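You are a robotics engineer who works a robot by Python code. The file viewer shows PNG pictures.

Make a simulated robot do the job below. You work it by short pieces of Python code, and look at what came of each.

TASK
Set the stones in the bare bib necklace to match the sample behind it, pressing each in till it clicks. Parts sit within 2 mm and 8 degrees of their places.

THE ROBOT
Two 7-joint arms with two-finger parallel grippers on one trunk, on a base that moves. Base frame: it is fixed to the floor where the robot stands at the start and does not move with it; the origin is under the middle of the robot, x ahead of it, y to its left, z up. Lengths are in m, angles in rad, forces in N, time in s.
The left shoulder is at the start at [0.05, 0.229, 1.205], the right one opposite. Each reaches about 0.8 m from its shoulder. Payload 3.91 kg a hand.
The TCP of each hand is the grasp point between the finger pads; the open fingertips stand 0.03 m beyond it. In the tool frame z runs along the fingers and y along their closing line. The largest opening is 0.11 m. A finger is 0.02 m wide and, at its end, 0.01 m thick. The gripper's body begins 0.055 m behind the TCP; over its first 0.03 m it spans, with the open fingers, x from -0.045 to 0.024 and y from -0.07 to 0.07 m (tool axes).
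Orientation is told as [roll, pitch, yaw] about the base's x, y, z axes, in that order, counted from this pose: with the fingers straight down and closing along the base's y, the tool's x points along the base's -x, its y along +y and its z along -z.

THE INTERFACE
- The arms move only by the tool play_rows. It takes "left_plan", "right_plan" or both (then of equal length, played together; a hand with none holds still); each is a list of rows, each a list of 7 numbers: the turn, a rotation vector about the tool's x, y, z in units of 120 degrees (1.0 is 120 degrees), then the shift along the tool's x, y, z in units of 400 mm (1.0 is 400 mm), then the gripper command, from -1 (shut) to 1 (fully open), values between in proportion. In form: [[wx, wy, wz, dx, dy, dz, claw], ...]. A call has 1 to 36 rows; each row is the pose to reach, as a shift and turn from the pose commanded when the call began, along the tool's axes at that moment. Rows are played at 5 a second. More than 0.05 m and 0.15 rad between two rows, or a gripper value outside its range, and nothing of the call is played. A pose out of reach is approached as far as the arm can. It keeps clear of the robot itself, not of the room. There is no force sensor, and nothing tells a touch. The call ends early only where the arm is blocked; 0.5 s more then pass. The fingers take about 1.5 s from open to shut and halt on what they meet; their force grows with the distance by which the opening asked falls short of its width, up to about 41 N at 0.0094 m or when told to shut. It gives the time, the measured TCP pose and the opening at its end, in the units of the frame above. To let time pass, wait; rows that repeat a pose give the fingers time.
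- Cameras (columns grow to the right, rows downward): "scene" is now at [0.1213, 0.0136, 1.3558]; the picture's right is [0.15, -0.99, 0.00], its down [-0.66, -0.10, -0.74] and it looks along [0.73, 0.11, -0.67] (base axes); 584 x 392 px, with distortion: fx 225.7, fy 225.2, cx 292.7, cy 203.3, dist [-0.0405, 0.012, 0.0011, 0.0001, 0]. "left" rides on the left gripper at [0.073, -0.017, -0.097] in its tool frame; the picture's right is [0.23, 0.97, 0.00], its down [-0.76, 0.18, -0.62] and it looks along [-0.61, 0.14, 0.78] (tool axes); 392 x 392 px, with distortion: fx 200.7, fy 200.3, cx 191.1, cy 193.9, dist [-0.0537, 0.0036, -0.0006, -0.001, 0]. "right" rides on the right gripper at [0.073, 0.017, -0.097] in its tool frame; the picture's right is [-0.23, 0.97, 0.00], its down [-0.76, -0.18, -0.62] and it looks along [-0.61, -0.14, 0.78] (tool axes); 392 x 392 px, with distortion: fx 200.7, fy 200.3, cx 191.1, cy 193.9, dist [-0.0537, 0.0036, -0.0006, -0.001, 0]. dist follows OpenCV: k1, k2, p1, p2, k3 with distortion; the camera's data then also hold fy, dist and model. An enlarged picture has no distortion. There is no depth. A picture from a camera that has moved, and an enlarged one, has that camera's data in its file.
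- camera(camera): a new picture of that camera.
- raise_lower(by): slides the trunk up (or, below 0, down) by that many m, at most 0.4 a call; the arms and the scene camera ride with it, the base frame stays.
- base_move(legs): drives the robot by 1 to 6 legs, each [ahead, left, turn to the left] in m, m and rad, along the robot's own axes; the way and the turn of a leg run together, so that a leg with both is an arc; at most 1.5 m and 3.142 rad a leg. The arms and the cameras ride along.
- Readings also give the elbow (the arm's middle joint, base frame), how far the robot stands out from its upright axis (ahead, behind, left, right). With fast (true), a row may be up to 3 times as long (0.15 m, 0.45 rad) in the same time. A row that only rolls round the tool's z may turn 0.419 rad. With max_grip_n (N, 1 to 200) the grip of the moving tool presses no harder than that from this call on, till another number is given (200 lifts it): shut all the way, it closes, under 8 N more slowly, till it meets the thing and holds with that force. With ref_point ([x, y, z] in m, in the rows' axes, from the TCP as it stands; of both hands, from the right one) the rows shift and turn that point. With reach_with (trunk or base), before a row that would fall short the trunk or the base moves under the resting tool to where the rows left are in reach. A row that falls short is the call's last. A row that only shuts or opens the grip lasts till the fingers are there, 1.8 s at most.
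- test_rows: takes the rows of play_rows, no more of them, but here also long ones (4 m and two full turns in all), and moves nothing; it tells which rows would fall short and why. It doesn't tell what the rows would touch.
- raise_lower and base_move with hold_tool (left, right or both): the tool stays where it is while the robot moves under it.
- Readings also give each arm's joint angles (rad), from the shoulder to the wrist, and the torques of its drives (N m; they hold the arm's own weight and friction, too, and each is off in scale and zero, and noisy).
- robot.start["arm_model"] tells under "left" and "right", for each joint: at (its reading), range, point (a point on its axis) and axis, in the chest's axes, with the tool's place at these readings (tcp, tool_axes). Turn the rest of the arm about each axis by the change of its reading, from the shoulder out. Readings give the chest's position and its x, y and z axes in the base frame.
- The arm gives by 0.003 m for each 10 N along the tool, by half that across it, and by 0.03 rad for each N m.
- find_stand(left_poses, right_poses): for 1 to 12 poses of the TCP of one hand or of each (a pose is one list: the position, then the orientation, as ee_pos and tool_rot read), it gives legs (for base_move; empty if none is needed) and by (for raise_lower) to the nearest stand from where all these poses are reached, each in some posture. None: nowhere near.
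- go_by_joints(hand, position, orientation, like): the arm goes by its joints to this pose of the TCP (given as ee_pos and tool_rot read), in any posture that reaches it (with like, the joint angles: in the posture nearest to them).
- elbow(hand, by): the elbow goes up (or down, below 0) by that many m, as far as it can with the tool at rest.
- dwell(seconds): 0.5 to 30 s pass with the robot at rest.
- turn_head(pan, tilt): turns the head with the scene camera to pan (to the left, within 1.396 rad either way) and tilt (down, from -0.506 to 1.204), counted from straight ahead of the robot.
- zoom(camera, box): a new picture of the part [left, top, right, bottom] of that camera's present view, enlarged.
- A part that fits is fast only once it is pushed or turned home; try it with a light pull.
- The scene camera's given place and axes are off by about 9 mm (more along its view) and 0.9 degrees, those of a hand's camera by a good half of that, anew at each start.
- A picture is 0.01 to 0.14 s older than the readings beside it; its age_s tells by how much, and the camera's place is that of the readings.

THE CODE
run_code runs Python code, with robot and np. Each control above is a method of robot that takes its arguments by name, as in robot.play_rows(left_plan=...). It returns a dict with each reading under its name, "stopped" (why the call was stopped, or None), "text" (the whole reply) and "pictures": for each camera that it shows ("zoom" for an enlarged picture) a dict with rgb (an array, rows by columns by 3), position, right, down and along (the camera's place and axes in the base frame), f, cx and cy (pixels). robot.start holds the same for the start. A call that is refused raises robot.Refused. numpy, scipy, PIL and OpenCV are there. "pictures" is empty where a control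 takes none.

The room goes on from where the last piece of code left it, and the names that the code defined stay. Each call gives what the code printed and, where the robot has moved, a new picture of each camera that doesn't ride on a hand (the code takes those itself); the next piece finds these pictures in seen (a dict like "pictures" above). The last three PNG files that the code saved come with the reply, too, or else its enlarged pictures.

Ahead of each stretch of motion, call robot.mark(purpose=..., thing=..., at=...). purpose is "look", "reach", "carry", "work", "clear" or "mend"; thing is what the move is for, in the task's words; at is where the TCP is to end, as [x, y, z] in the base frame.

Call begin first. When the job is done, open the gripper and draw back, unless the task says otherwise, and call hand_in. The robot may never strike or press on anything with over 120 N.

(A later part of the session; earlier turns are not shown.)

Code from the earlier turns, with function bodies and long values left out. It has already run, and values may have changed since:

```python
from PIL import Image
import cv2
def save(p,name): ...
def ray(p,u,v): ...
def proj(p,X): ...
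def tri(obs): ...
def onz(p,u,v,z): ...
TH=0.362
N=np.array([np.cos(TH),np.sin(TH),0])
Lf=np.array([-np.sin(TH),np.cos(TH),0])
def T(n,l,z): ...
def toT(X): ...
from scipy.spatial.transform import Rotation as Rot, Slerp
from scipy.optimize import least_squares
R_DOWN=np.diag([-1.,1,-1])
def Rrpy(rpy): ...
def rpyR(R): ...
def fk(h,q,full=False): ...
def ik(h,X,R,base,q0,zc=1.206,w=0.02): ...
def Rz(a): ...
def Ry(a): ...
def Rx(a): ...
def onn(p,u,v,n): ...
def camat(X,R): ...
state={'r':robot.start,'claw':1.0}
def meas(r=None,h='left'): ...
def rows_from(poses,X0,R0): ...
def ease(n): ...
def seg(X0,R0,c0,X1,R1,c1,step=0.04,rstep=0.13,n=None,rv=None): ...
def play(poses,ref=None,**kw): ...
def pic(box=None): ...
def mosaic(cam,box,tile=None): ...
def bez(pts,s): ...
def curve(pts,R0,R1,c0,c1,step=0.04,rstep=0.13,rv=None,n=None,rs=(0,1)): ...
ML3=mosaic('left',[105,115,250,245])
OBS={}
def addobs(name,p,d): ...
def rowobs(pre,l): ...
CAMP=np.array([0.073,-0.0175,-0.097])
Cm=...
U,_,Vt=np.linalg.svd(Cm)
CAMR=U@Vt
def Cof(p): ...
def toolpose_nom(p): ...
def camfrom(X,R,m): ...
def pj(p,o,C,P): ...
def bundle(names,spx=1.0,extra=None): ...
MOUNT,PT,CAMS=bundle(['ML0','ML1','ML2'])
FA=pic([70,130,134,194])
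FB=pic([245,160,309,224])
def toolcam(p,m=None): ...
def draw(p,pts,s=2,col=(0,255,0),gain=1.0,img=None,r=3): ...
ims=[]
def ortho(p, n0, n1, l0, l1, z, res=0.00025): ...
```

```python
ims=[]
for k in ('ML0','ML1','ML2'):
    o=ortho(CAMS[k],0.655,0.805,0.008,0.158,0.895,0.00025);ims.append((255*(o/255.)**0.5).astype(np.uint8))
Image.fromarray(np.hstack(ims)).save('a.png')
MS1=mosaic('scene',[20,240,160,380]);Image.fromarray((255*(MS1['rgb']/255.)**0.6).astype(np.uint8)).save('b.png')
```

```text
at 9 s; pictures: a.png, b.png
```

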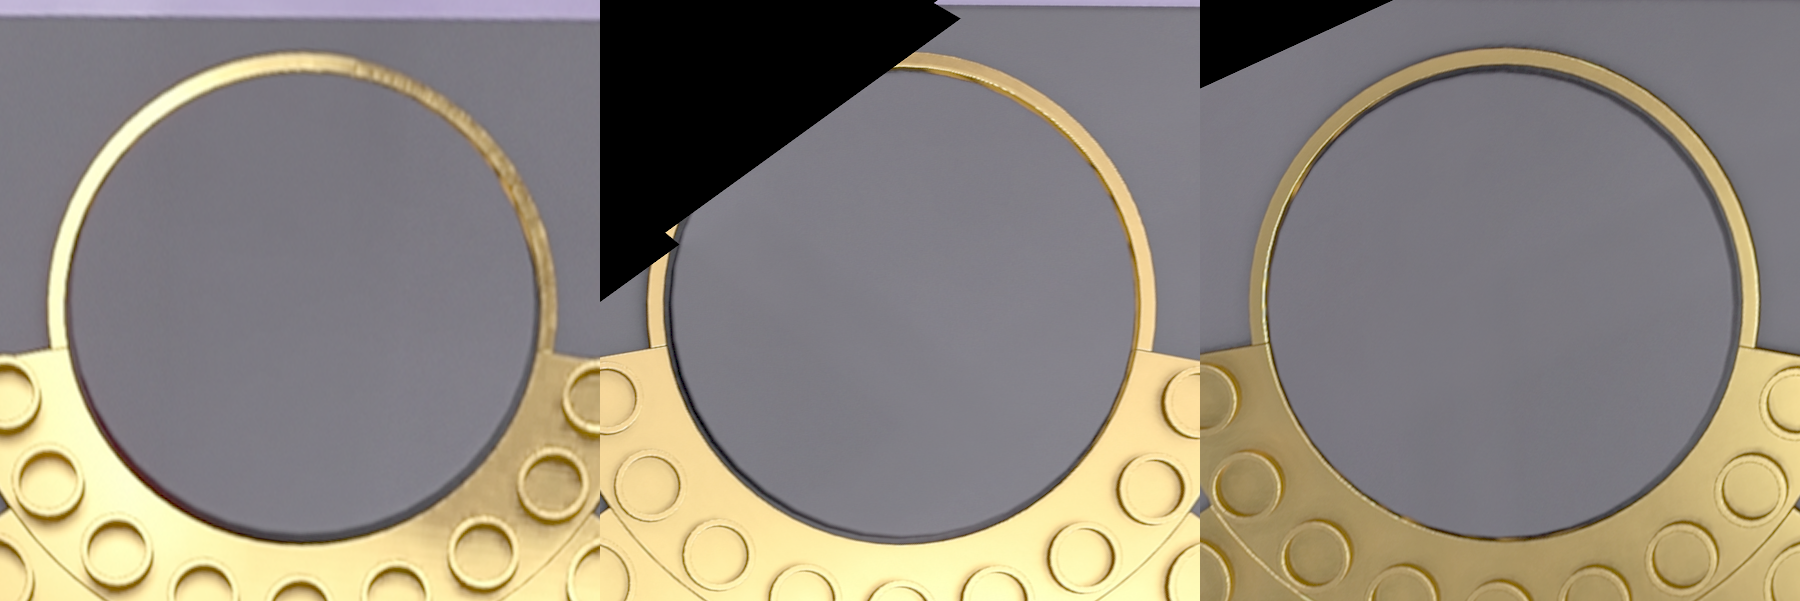

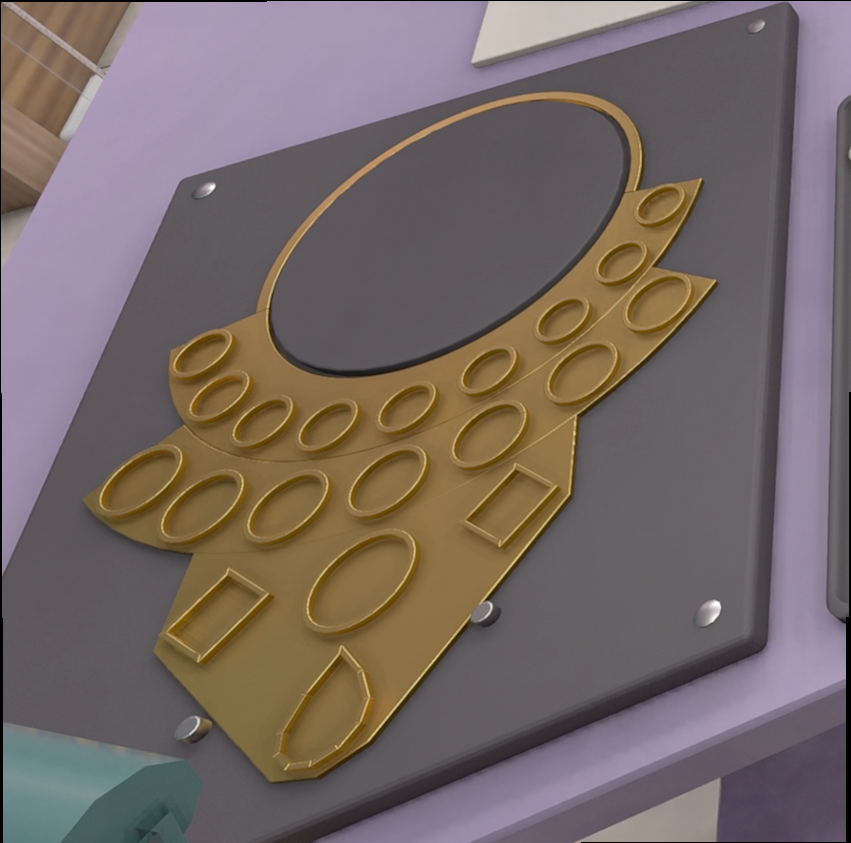

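```python
SOCK={k:toT(PT[k])[:2] for k in PT if k[0] in 'AB' or k in('SL','SR')}
SOCK['DROP']=np.array([0.73-900*0.0002,0.19-528*0.0002])   # centre of its round part
RS={k:(0.007 if k[0]=='A' else 0.0095) for k in SOCK};RS.update(BIG=0.013,SL=0.0115,SR=0.0115,DROP=0.011)
STN={k:toT(PT[k])[:2] for k in 'w1 w2 w3 w4 ts1 ts2 ps1 ps2 vs rs g t1 t2 p1 p2 v1 v2 y rm vL q1 q2'.split()}
STN['drop']=np.array([0.75-250*0.00025,-0.04-850*0.00025])
RT={k:0.007 for k in 'w1 w2 w3 w4 ts1 ts2 ps1 ps2 vs rs g'.split()};RT.update({k:0.0095 for k in 't1 t2 p1 p2 v1 v2 y rm'.split()});RT.update(vL=0.013,q1=0.012,q2=0.012,drop=0.014)
def clear(c,half,yaw,obst,off=0.0,rim=False):
    # yaw: hand yaw minus the table's; off: stone's place along the hand's forward (-tool x)
    fw=np.array([np.cos(yaw),np.sin(yaw)]);cy=np.array([-np.sin(yaw),np.cos(yaw)]);c=c-off*fw;best=0.02
    for o,r_ in obst:
        d=o-c;a=abs(d@cy);b=abs(d@fw)
        da=max(half-a,a-half-0.010,0);db=max(b-0.01,0);best=min(best,np.hypot(da,db)-r_)
    if rim:
        for sa in(-1,1):
            for sb in(-1,1):
                p=c+sa*(half+0.01)*cy+sb*0.01*fw
                best=min(best,0.7325-p[0],p[0]-0.5235,-0.0565-p[1],p[1]+0.3365)
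    return best
yaws=np.radians(np.arange(-90,90,5))
print('tray: clear yaw ranges (deg)')
for k in STN:
    ob=[(STN[j],RT[j]) for j in STN if j!=k]
    c=np.array([clear(STN[k],RT[k]+0.004,y_,ob,rim=True) for y_ in yaws])
    print(k.ljust(5),''.join('#' if v>0.004 else '+' if v>0.002 else '.' if v>0 else ' ' for v in c),'best',int(np.degrees(yaws[c.argmax()])),round(c.max()*1000,1))
order=[f'A{i}' for i in range(9)]+[f'B{i}' for i in range(7)]+['SL','SR','BIG','DROP']
def evalorder(order,offs=(0,)):
    done=[]
    for k in order:
        ob=[(SOCK[j],RS[j]) for j in done]
        half={'SL':0.0085,'SR':0.0085,'DROP':0.01}.get(k,RS[k])+0.002
        for off in offs:
            c=np.array([clear(SOCK[k],half,y_,ob,off) for y_ in yaws])
            print(k.ljust(5),str(off).ljust(6),''.join('#' if v>0.004 else '+' if v>0.002 else '.' if v>0 else ' ' for v in c),'best',int(np.degrees(yaws[c.argmax()])),round(c.max()*1000,1))
        done.append(k)
evalorder(order,(0,-0.003))
```

```text
tray: clear yaw ranges (deg)
w1                                         best -90 -1.6
w2    +.........++##++########+++......... best 10 5.9
w3    ##+++++++##++...+++++++...+++++++++# best -90 4.9
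w4                                         best -90 -1.4
ts1   ########+########################### best -70 8.1
ts2     ...      .++###############+.      best -5 9.0
ps1   #################################### best -90 20.0
ps2   #################################### best -90 20.0
vs    ##+..                           ..+# best -90 6.7
rs    ########+########################### best 65 17.5
g     ######+.                 .+######### best -90 8.9
t1    #################################### best 0 14.5
t2    #################################### best -25 16.8
p1    .        ..++###########++..         best 0 14.2
p2    ########+.      ..      .+########## best 85 16.6
v1    #################################### best -25 20.0
v2                      .                  best 0 1.2
y     #################################### best -29 10.4
rm    ########+.      ..      .+########## best -90 14.5
vL                 .+#######+.             best 0 10.8
q1                ..+.+++++++..            best 5 3.6
q2    #################################### best -50 9.6
drop             +####################.    best 5 15.3
A0    0      #################################### best -90 20.0
A0    -0.003 #################################### best -90 20.0
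A1    0                     .++############++.    best 25 9.6
A1    -0.003                  ..++######++..      best 25 7.1
A2    0                        ..+############++. best 45 9.7
A2    -0.003 +.                   .+++#####++..   best 45 7.3
A3    0      #++.                  .++########### best 59 9.4
A3    -0.003 ###++.                  ..++######++ best -90 7.5
A4    0      #####++.                  .++####### best 80 9.8
A4    -0.003 #######++.                  ..++#### best -90 11.0
A5    0      ########++.                  .++#### best -80 9.6
A5    -0.003 ###########+.                  ..++# best -80 12.2
A6    0      ############++.                  .++ best -65 9.4
A6    -0.003 ##############++.                  . best -65 12.0
A7    0      ..+#############+..                  best -45 10.0
A7    -0.003 +#################+..                best -45 12.6
A8    0          .++############++.               best -29 9.3
A8    -0.003   .++################++.             best -29 12.0
B0    0       .++#########++++++##+.              best -45 10.6
B0    -0.003    .++######+...++++.              . best -45 7.6
B1    0                         .+#++.            best 14 4.5
B1    -0.003                     ...              best 14 1.5
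B2    0                            .++.           best 29 3.4
B2    -0.003                         .            best 29 0.4
B3    0                               .+.         best 40 2.2
B3    -0.003                                      best -45 -0.4
B4    0                ..                .+.      best 55 2.1
B4    -0.003             .                        best -29 1.0
B5    0                  .+.                ..    best -25 2.5
B5    -0.003               ...                    best -14 1.9
B6    0           ...      .++.                 . best -14 2.9
B6    -0.003 ..   ...        .++.                 best -5 3.2
SL    0      ....++#################+.......+++.. best -20 15.1
SL    -0.003 .    .+##############++.    ...+++.. best -20 12.4
SR    0      ....+....  ..+#################+..   best 20 14.8
SR    -0.003 ....+....    .++#############+..     best 20 12.2
BIG   0              .+++++++++++++++++++.        best -45 3.8
BIG   -0.003          .+++....+++....+#+.         best 35 4.3
DROP  0      #################################### best 0 20.0
DROP  -0.003 #####+++####################++++#### best 0 17.9
at 9 s; pictures: none, as the robot has not moved
```

```python
def Rw(yaw_deg): return Rz(TH+np.radians(yaw_deg))@R_DOWN
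def cw(w): return 2*w/0.11-1
X0,R0_=meas()
Xh=T(*STN['ts1'],0.935);Rh=Rw(18)
pts=[X0,T(0.88,0.04,1.26),T(0.66,-0.02,1.2),T(*STN['ts1'],1.05),Xh]
n=29;ss=np.linspace(0,1,200);C=np.array([bez(pts,s) for s in ss]);Ls=np.r_[0,np.cumsum(np.linalg.norm(np.diff(C,axis=0),axis=1))]
P=[]
for s in ease(n):
    R=Rz(TH)@Ry(-0.3*max(0,1-s*1.6))@Rz((-np.pi+0.2)*(1-s)+np.radians(18)*s)@R_DOWN
    P.append((bez(pts,np.interp(s*Ls[-1],Ls,ss)),R,1+(cw(0.022)-1)*min(1,s*1.3)))
print([toT(p[0]).round(3).tolist() for p in P[::2]])
print(max(Rot.from_matrix(a[1]@b[1].T).magnitude() for a,b in zip(P[1:],P[:-1])))
rows=rows_from(P,X0,R0_);print(np.array(rows)[-4:])
print(robot.test_rows(left_plan=rows)['text'])
```

```text
[[0.977, 0.02, 1.16], [0.956, 0.022, 1.176], [0.926, 0.022, 1.19], [0.89, 0.019, 1.2], [0.849, 0.011, 1.202], [0.806, -0.001, 1.196], [0.764, -0.017, 1.18], [0.727, -0.035, 1.157], [0.696, -0.055, 1.127], [0.672, -0.075, 1.093], [0.655, -0.093, 1.057], [0.645, -0.107, 1.021], [0.639, -0.117, 0.987], [0.637, -0.122, 0.958], [0.637, -0.123, 0.935]]
0.14181487861883899
[[ 0.2131  0.036  -1.4372 -1.0105  0.1516  0.18   -0.6   ]
 [ 0.2169  0.0459 -1.4758 -1.0232  0.1541  0.2128 -0.6   ]
 [-0.2124 -0.0531  1.457  -1.0334  0.1547  0.2421 -0.6   ]
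 [-0.2068 -0.0585  1.4281 -1.0413  0.1538  0.2672 -0.6   ]]
left hand would fall short: row 28, 29 (row 28: joint 3, 7 at its end (1 is at the shoulder); short by 0.003 m and 1.379 rad; another posture of the arm reaches the last pose; with reach_with the robot looks for a place from which the rows are in reach)
at 9 s; pictures: scene
```

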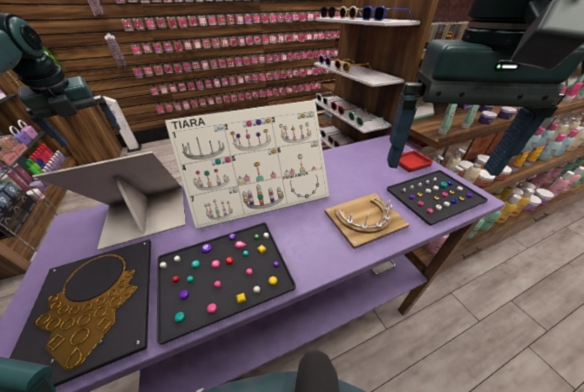

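```python
def rows_from(poses,X0,R0):
    rows=[];prev=np.zeros(3)
    for X,R,c in poses:
        w=Rot.from_matrix(R0.T@R).as_rotvec();a=np.linalg.norm(w)
        if a>2:
            w2=w*(a-2*np.pi)/a
            if np.linalg.norm(w2-prev)<np.linalg.norm(w-prev): w=w2
        prev=w;d=R0.T@(X-X0)/0.4
        rows.append([float(a) for a in np.r_[w/np.radians(120),d,np.clip(c,-1,1)]])
    return rows
rows=rows_from(P,X0,R0_);print(np.linalg.norm(np.diff(np.array(rows)[:,:3],axis=0),axis=1).max()*np.radians(120))
t=robot.test_rows(left_plan=rows)['text'];print(t)
if 'every row is in reach' in t:
    robot.mark(purpose='reach',thing='small teal stone',at=Xh.tolist())
    r=play(P,ref=(X0,R0_));print(r['left_joint angles'],r['left_elbow'],r['chest position'])
    L4=pic();Image.fromarray(L4['rgb']).resize((784,784),Image.LANCZOS).save('c.png')
```

```text
0.14207569479729187
every row is in reach
t 15.3 stop None pos [0.6403 0.1097 0.9359] err mm [ 1.2 -0.4  0.9] rot err [0.0044 0.001  0.0048] w 0.0217
[1.719, 1.21, -2.026, 2.173, 1.429, -1.285, 1.855] [0.5119, 0.3668, 1.2164] [0.2357, -0.1011, 1.2049]
at 15 s; pictures: scene, c.png
```

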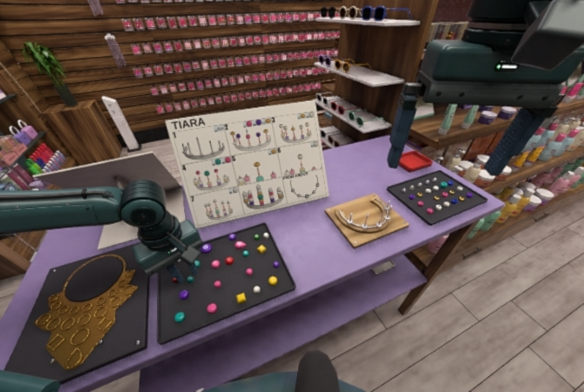

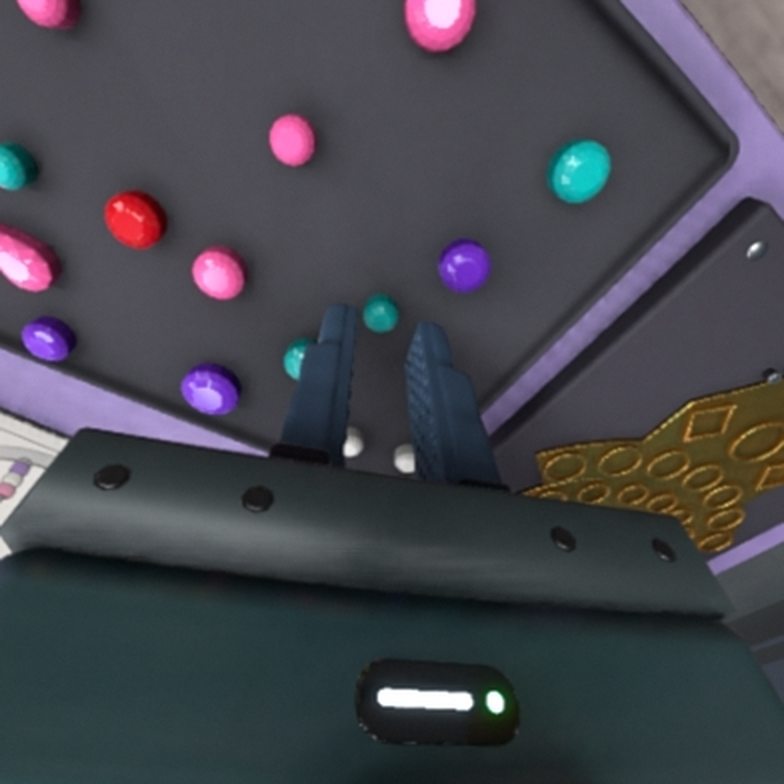

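```python
ML4=mosaic('left',[5,0,392,245]);print(ML4['rgb'].shape)
save(ML4,'a.png')
FC=pic([160,135,224,199]);Image.fromarray(draw(toolcam(FC),[[x,y,0.03] for x in(-.01,.01) for y in (-0.0109,0.0109)],s=3,gain=1.6)).save('b.png')
```

```text
(1543, 2417, 3)
at 15 s; pictures: b.png
```

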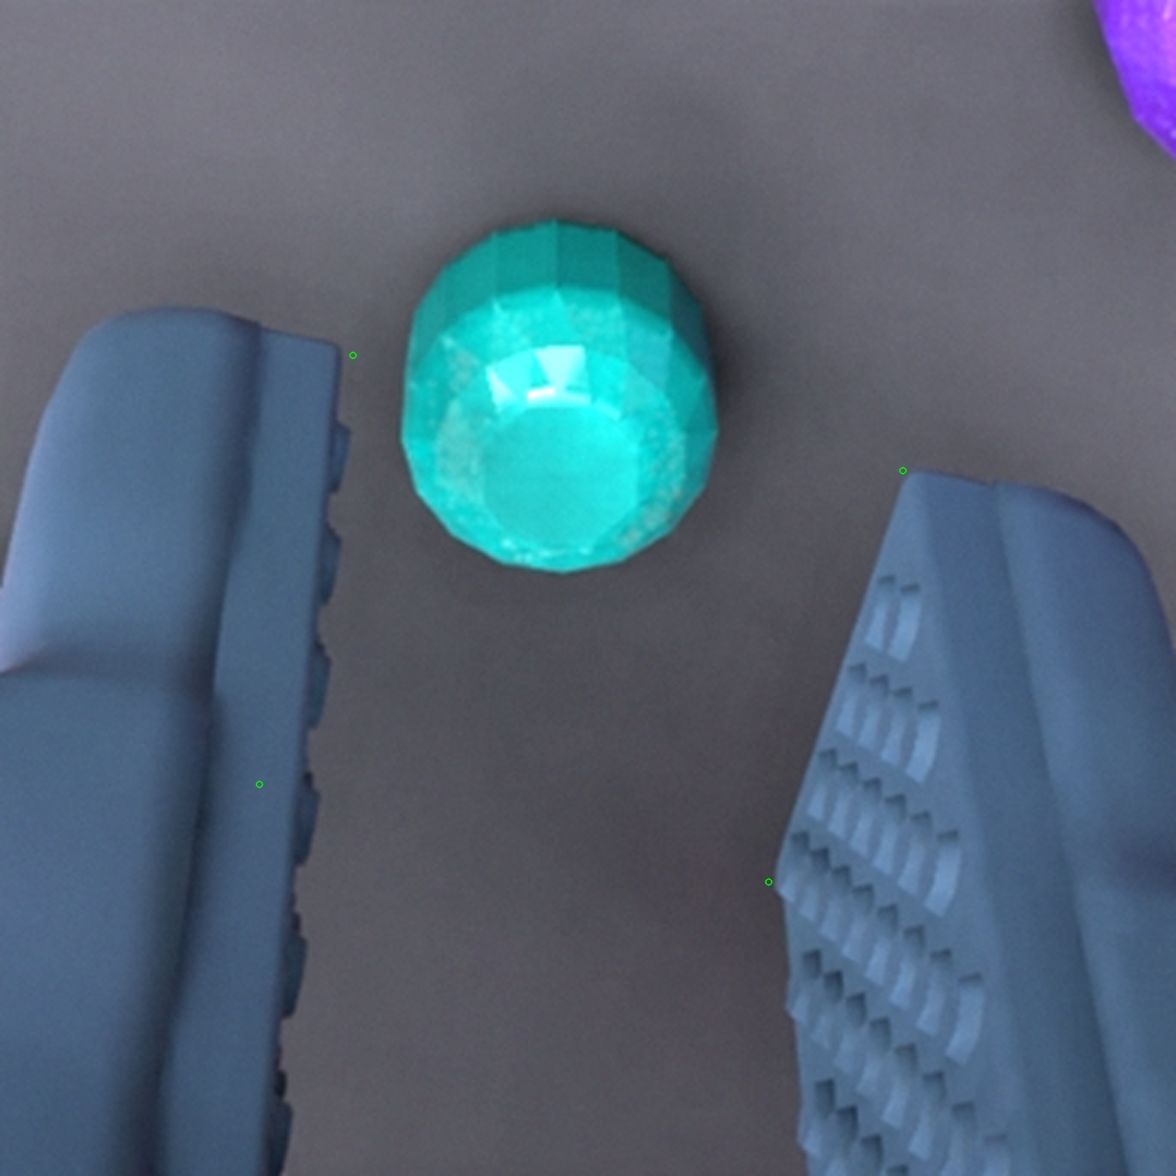

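```python
def truecam(p,m=None):
    m=MOUNT if m is None else m
    X,R=toolpose_nom(p);o,C=camfrom(X,R,m)
    return dict(p,position=o,right=C[:,0],down=C[:,1],along=C[:,2],X=X,R=R)
def crop(p,P,half=100):
    u,v=proj(p,P)[0];u0=int(u)-half;v0=int(v)-half
    M=np.array([[1.,0,-u0],[0,1,-v0]])
    return dict(p,rgb=cv2.warpAffine(p['rgb'],M,(2*half,2*half)),cx=p['cx']-u0,cy=p['cy']-v0)
c4=truecam(ML4);ims=[]
for k in ('ts1','v1','t1','ps1','p2','rm','vL','v2'):
    c=crop(c4,PT[k]-[0,0,0.004],115);ims.append(draw(c,[PT[k]],s=2,gain=1.3))
Image.fromarray(np.vstack([np.hstack(ims[:4]),np.hstack(ims[4:])])).save('a.png')
Image.fromarray(cv2.resize(ML4['rgb'],None,fx=.6,fy=.6,interpolation=cv2.INTER_AREA)).save('b.png')
```

```text
at 15 s; pictures: a.png, b.png
```

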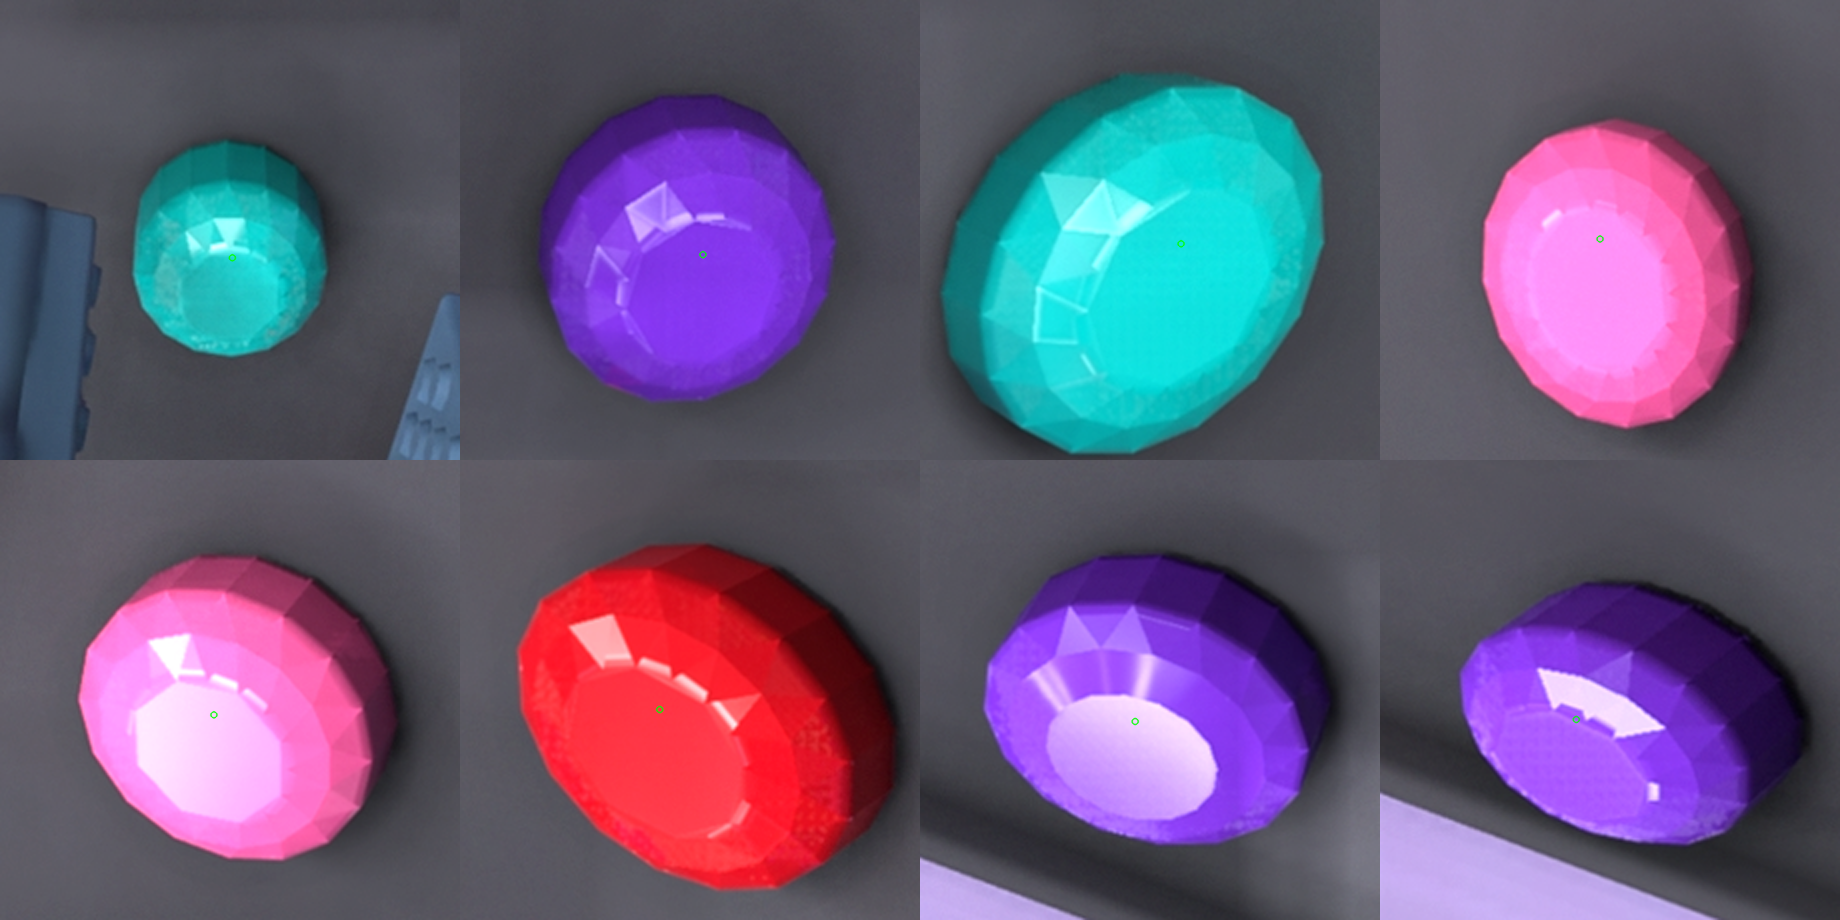

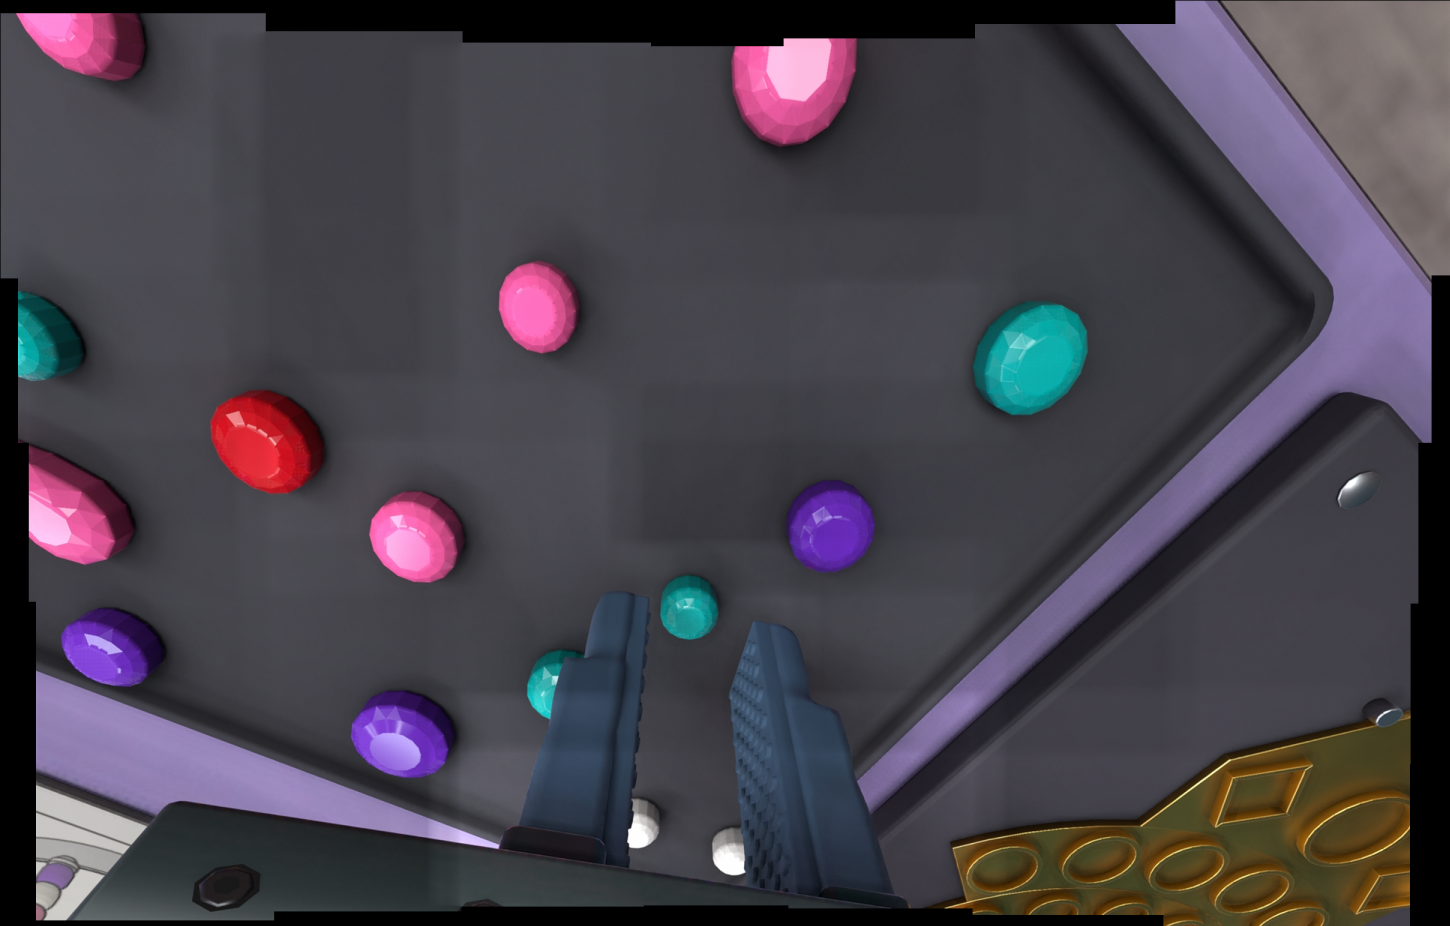

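```python
d={}
for k,(U,V) in dict(ts1=(230,296),v1=(242,284),t1=(256,287),ps1=(217,286),p2=(209,291),rm=(197,290),vL=(212,297),v2=(194,298)).items():
    c=crop(c4,PT[k]-[0,0,0.004],115);d[k]=((U+.5)/2-.5+c4['cx']-c['cx'],(V+.5)/2-.5+c4['cy']-c['cy'])
for k,(U,V) in dict(nr=(1357,489),pr=(1389,717),SR=(1263,793),BIG=(1357,827),B6=(1002,867),B5=(1098,859),B4=(1187,867)).items(): d[k]=((U+.5)/.6-.5,(V+.5)/.6-.5)
addobs('ML4',ML4,d)
FOBS=[(FA,2,(558.5,141),1,-1,0.1101),(FA,2,(557,428),-1,-1,0.1101),(FB,2,(239,155),1,1,0.1101),(FB,2,(111,390),-1,1,0.1101),
      (FC,3,(342,343),1,-1,0.0219),(FC,3,(910,470),1,1,0.0219),(FC,3,(773,878),-1,1,0.0219)]
def finger_res(m,P=None,show=False):
    o,C=camfrom(np.zeros(3),np.eye(3),m)
    def g(a,e): return np.concatenate([pj(F,o,C,np.array([sx*a,sy*(w/2+e),0.03]))[0]-((np.array(uv)+.5)/s-.5) for F,s,uv,sx,sy,w in FOBS])
    r0=g(0.01,0);J=np.stack([(g(0.0101,0)-r0)/1e-4,(g(0.01,1e-4)-r0)/1e-4],1);k=np.linalg.lstsq(J,-r0,rcond=None)[0]
    if show: print('half width',0.01+k[0],'pad offset',k[1],(r0+J@k).round(1))
    return (r0+J@k)/1.0
MOUNT,PT,CAMS=bundle(['ML0','ML1','ML2','ML4'],extra=finger_res);finger_res(MOUNT,show=True)
for k in ('A0','A4','A8','B0','B3','B6','BIG','SL','SR','ts1','v1','t1','ps1','p2','rm','vL','v2','y','w4'): print(k,toT(PT[k]))
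```

```text
mount [ 2.0865 -1.266  -2.5203 -5.6519  8.2234 -4.6258] +- [0.293  0.217  0.3035 1.136  1.5857 1.2905]
ML0 rms 0.59 max 1.6 [ 0.5 -0.2 -0.7 -1.4 -0.4  0.5]
ML1 rms 0.62 max 2.4 [-0.4 -0.1  0.4  0.6 -1.8 -0.5]
ML2 rms 0.56 max 1.8 [-0.   0.5  0.5 -0.7  1.3 -0.3]
ML4 rms 0.38 max 0.9 [-0.  -0.2 -0.3  1.5  1.8 -0.9]
half width 0.00984141809140282 pad offset 0.0005090001666129161 [-0.5 -0.4 -0.3  2.5  0.1  0.1 -0.6  1.   0.4  0.6 -0.  -1.6  1.7 -5. ]
A0 [0.7058 0.1572 0.898 ]
A4 [0.6518 0.0834 0.8974]
A8 [0.7052 0.0093 0.8981]
B0 [0.6598 0.1614 0.8974]
B3 [0.6248 0.084  0.8971]
B6 [0.6593 0.0055 0.8971]
BIG [0.5917 0.084  0.8969]
SL [0.5987 0.1239 0.8977]
SR [0.5982 0.044  0.8979]
ts1 [ 0.6377 -0.1229  0.8937]
v1 [ 0.6037 -0.1062  0.8928]
t1 [ 0.5568 -0.0944  0.8936]
ps1 [ 0.599  -0.1796  0.8931]
p2 [ 0.655  -0.1849  0.8931]
rm [ 0.6507 -0.2177  0.8934]
vL [ 0.7128 -0.1704  0.8939]
v2 [ 0.7225 -0.2414  0.8931]
y [ 0.5566 -0.2973  0.8931]
w4 [ 0.6896 -0.3272  0.892 ]
at 15 s; pictures: none, as the robot has not moved
```

```python
from scipy.spatial import ConvexHull
from scipy.ndimage import map_coordinates,gaussian_filter,gaussian_filter1d
ANG=np.linspace(0,2*np.pi,64,endpoint=False);CIRC=np.stack([np.cos(ANG),np.sin(ANG)],1)
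def stone_pts(r,h):
    return np.concatenate([np.c_[CIRC*r*s,np.full(len(CIRC),z)] for s,z in ((1,0),(1,h[0]),(0.8,h[1]),(0.5,h[2]))])
def hull_samples(p,P3,step=4):
    uv=proj(p,P3);hv=ConvexHull(uv).vertices
    a=uv[hv];b=np.roll(a,-1,0);L=np.linalg.norm(b-a,axis=1);cum=np.r_[0,np.cumsum(L)]
    s=np.arange(0,cum[-1],step);i=np.searchsorted(cum,s,'right')-1;t=(s-cum[i])/L[i]
    d=(b-a)[i]/L[i,None];return hv[i],np.roll(hv,-1)[i],t,np.stack([d[:,1],-d[:,0]],1)
def search(F,uv,nrm,W,sign=-1,sig=None):
    ts=np.arange(-W,W+.01,0.5);Q=uv[:,None,:]+ts[None,:,None]*nrm[:,None,:]
    if F.ndim==2:
        pr=map_coordinates(F,[Q[...,1],Q[...,0]],order=1,mode='nearest');g=gaussian_filter1d(pr,2,axis=1,order=1)*2
        g=np.abs(g) if sign==0 else g*sign
    else:
        g=np.sqrt(sum((gaussian_filter1d(map_coordinates(F[...,c],[Q[...,1],Q[...,0]],order=1,mode='nearest'),2,axis=1,order=1)*2)**2 for c in range(F.shape[2])))
    sc=g*np.exp(-.5*(ts/(sig or W))**2);j=sc[:,1:-1].argmax(1)+1;k=np.arange(len(uv))
    a,b,c=g[k,j-1],g[k,j],g[k,j+1];den=a-2*b+c;dj=np.where(den<-1e-6,.5*(a-c)/np.where(den==0,1,den),0).clip(-1,1)
    H,Wd=F.shape[:2];ok=(Q[...,0].min(1)>1)&(Q[...,1].min(1)>1)&(Q[...,0].max(1)<Wd-2)&(Q[...,1].max(1)<H-2)
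    return ts[j]+.5*dj,b*ok
def stonefeat(p):
    a=p['rgb'].astype(np.float32);mx=a.max(2);return gaussian_filter(np.minimum(mx,170)+np.minimum(mx-a.min(2),70),0.7)
c4=CAMS['ML4'];F4=stonefeat(c4)
H0=np.array([0.007,0.0095,0.0115]);SH={}
ims=[]
for k in ('ts1','v1','t1','ps1','p2','rm','vL','v2'):
    x=np.r_[RT[k]*0.99,H0]
    def model(x): return stone_pts(x[0],x[1:4])+PT[k]-[0,0,x[3]]
    for W in (12,6,4):
        P3=model(x);i0,i1,t,nr=hull_samples(c4,P3)
        S=lambda P3:P3[i0]*(1-t[:,None])+P3[i1]*t[:,None]
        uv=proj(c4,S(P3));off,w=search(F4,uv,nr,W);tg=uv+nr*off[:,None]
        s=least_squares(lambda x:np.r_[((proj(c4,S(model(x)))-tg)*nr).sum(1)*(w>4),(x[1:]-H0)/0.002],x,x_scale=1e-3,loss='soft_l1');x=s.x
    print(k,(x*1000).round(2),'floor',round(PT[k][2]-x[3],4),'rms',np.sqrt((s.fun**2).mean()).round(2))
    c=crop(c4,PT[k]-[0,0,0.004],115);ims.append(draw(c,model(x)[::2],s=2,gain=1.2,r=1))
Image.fromarray(np.vstack([np.hstack(ims[:4]),np.hstack(ims[4:])])).save('a.png')
```

```text
ts1 [ 6.91  6.71  9.12 10.14] floor 0.8835 rms 0.42
v1 [9.36 6.85 9.5  9.41] floor 0.8834 rms 1.11
t1 [9.38 6.72 9.5  9.92] floor 0.8837 rms 1.02
ps1 [ 6.78  8.14  9.5  10.78] floor 0.8824 rms 1.57
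p2 [ 9.42  6.76  9.5  10.15] floor 0.883 rms 0.55
rm [9.38 6.65 9.32 9.97] floor 0.8834 rms 0.98
vL [12.77  6.74  9.16 10.09] floor 0.8838 rms 0.56
v2 [9.22 6.8  9.04 9.72] floor 0.8834 rms 1.5
at 15 s; pictures: a.png
```

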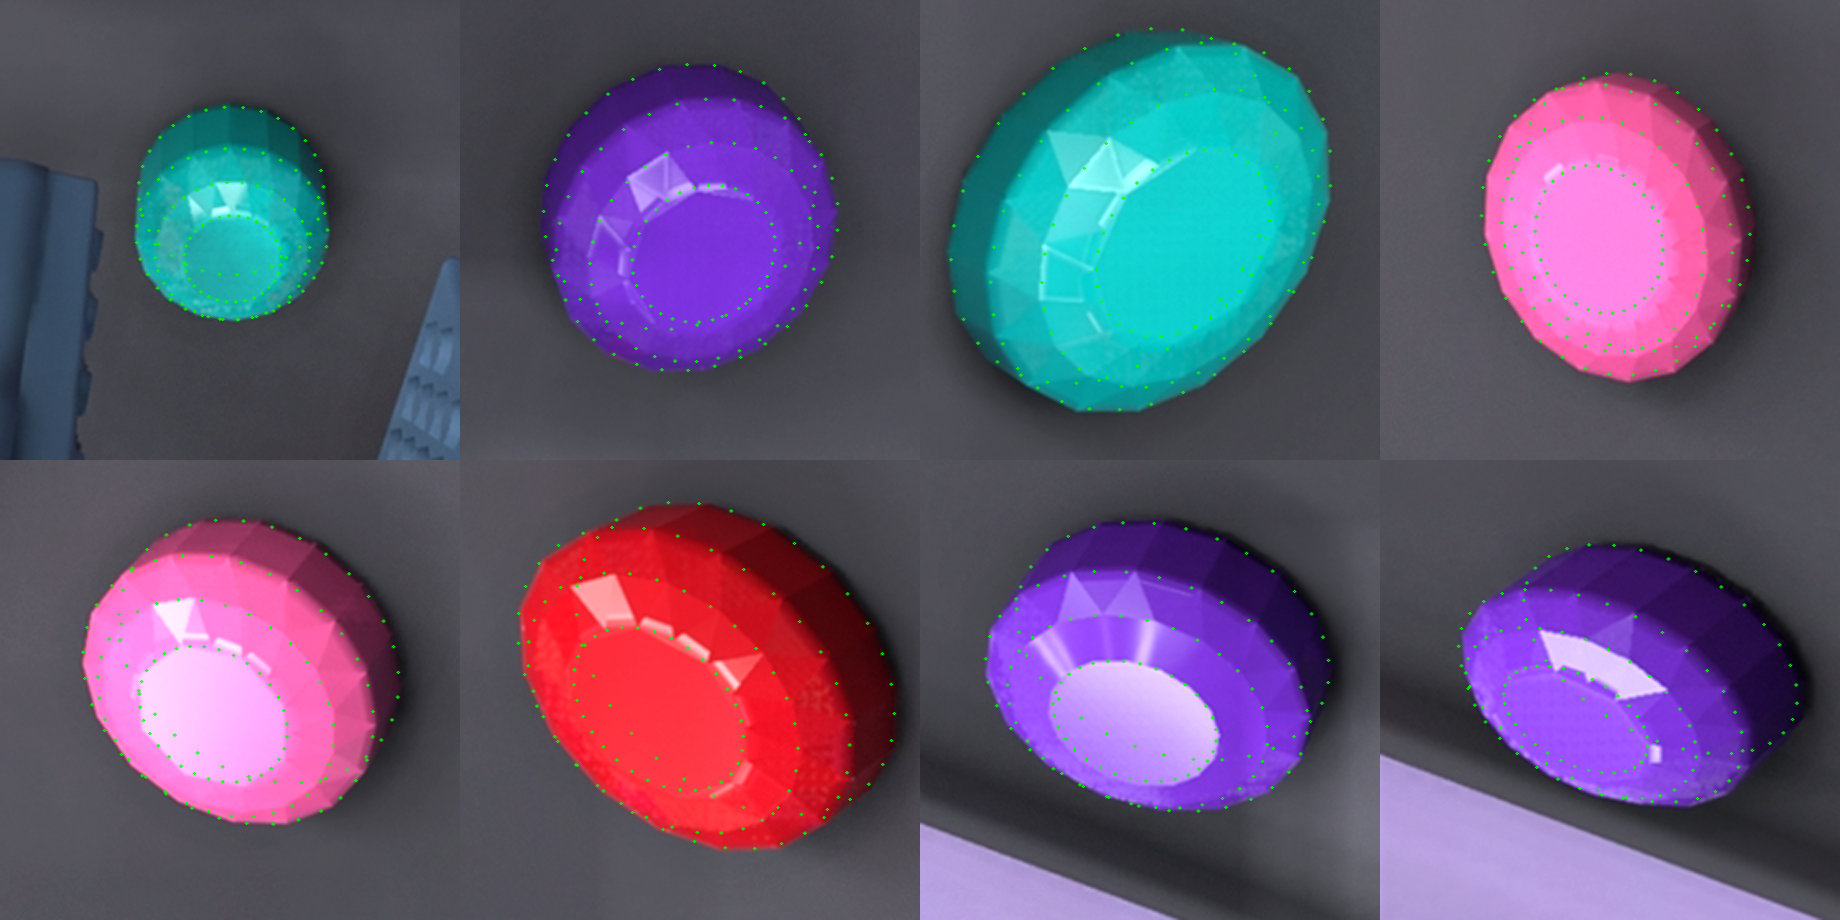

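```python
HS=np.array([0.0067,0.0091,0.0100]);ZF=0.8834
ims=[]
for k,r_ in (('B6',0.0095),('B5',0.0095),('SR',0)):
    c=crop(c4,PT[k],100);im=draw(c,[PT[k]],s=3,gain=1.3)
    if r_:
        for rr,dz,col in ((r_+0.0005,0,(0,255,0)),(r_+0.002,0,(0,255,0)),(r_+0.0005,-0.002,(0,0,255)),(r_+0.002,-0.002,(255,0,0))):
            im=draw(c,np.c_[CIRC[::2]*rr,np.full(32,dz)]+PT[k],s=3,img=im,col=col,r=1)
    ims.append(im)
Image.fromarray(np.hstack(ims)).save('a.png')
# plate corners in three views
cor={'cL':[('ML0',799.5,376),('ML1',336,271),('ML2',109.5,459)],'cR':[('ML0',352.5,422),('ML1',745,689),('ML2',721,724)],
     'aL':[('ML0',773,474),('ML1',486,96),('ML2',128.5,284)],'aR':[('ML0',390,512),('ML1',860,536),('ML2',727,566)]}
for k,o in cor.items(): X,e=tri([(CAMS[n],u,v) for n,u,v in o]);print(k,toT(X),e)
```

```text
cL [0.6624 0.179  0.8972] [0.0004, 0.0002, 0.0004]
cR [ 0.6617 -0.0129  0.8967] [0.0003, 0.0002, 0.0002]
aL [0.714  0.1701 0.8967] [0.0005, 0.0003, 0.0003]
aR [ 0.7134 -0.0042  0.8966] [0.0003, 0.0002, 0.0002]
at 15 s; pictures: a.png
```

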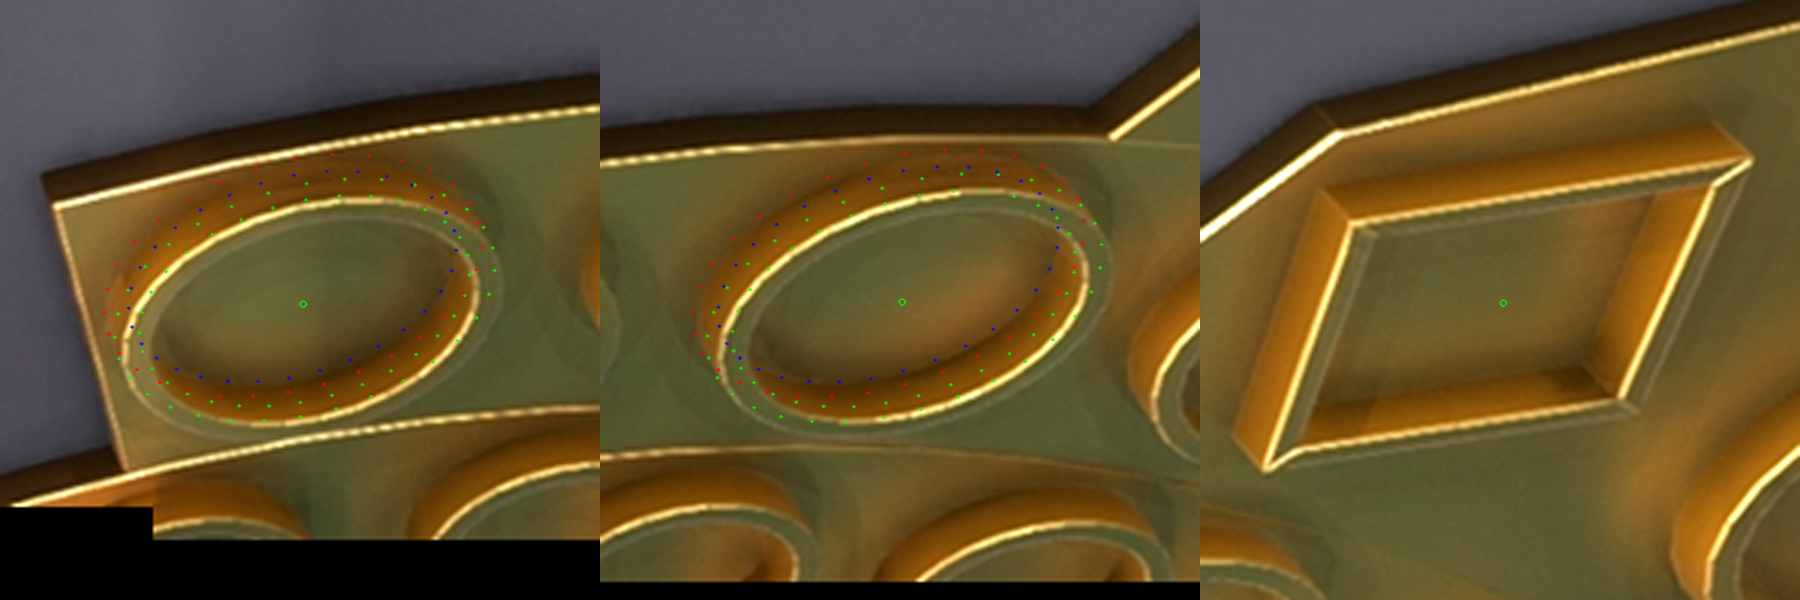

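```python
state['C']=(CAMS['ML4']['X'].copy(),CAMS['ML4']['R'].copy());state['claw']=cw(0.022)
print('true now',toT(state['C'][0]),Rot.from_matrix(state['C'][1]@Rw(18).T).as_rotvec())
def go(poses,**kw):
    r=play(poses,ref=state['C'],**kw);state['C']=(poses[-1][0].copy(),poses[-1][1].copy());return r
def line(X1,R1=None,c1=None,n=None,step=0.03):
    X0,R0=state['C'];c0=state['claw']
    return seg(X0,R0,c0,np.array(X1),R0 if R1 is None else R1,c0 if c1 is None else c1,n=n,step=step)
GH=0.0035
Xg=PT['ts1'].copy();Xg[2]=ZF+GH+0.03
robot.mark(purpose='reach',thing='small teal stone',at=Xg.tolist())
r=go(line(Xg,Rw(18),n=3))
def quick(box=(40,20,360,240),tile=(128,128)): return mosaic('left',list(box),tile)
ML5=mosaic('left',[10,10,382,235],(128,128));print(ML5['f'],ML5['rgb'].shape);save(ML5,'a.png')
def near():
    z=pic([158,145,222,209]);z['X'],z['R']=meas();return z
N5=near();Image.fromarray(draw(truecam(N5),(stone_pts(0.0069,HS)+PT['ts1']-[0,0,0.01])[::2],s=2,gain=1.3,r=1)).save('b.png')
```

```text
true now [ 0.6374 -0.123   0.9359] [0.007  0.0028 0.0041]
t 16.2 stop None pos [0.6422 0.109  0.917 ] err mm [ 2.3 -1.9  0.1] rot err [-0.0016 -0.0013  0.0038] w 0.0217
562.55 (703, 1154, 3)
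at 16 s; pictures: scene, a.png, b.png
```

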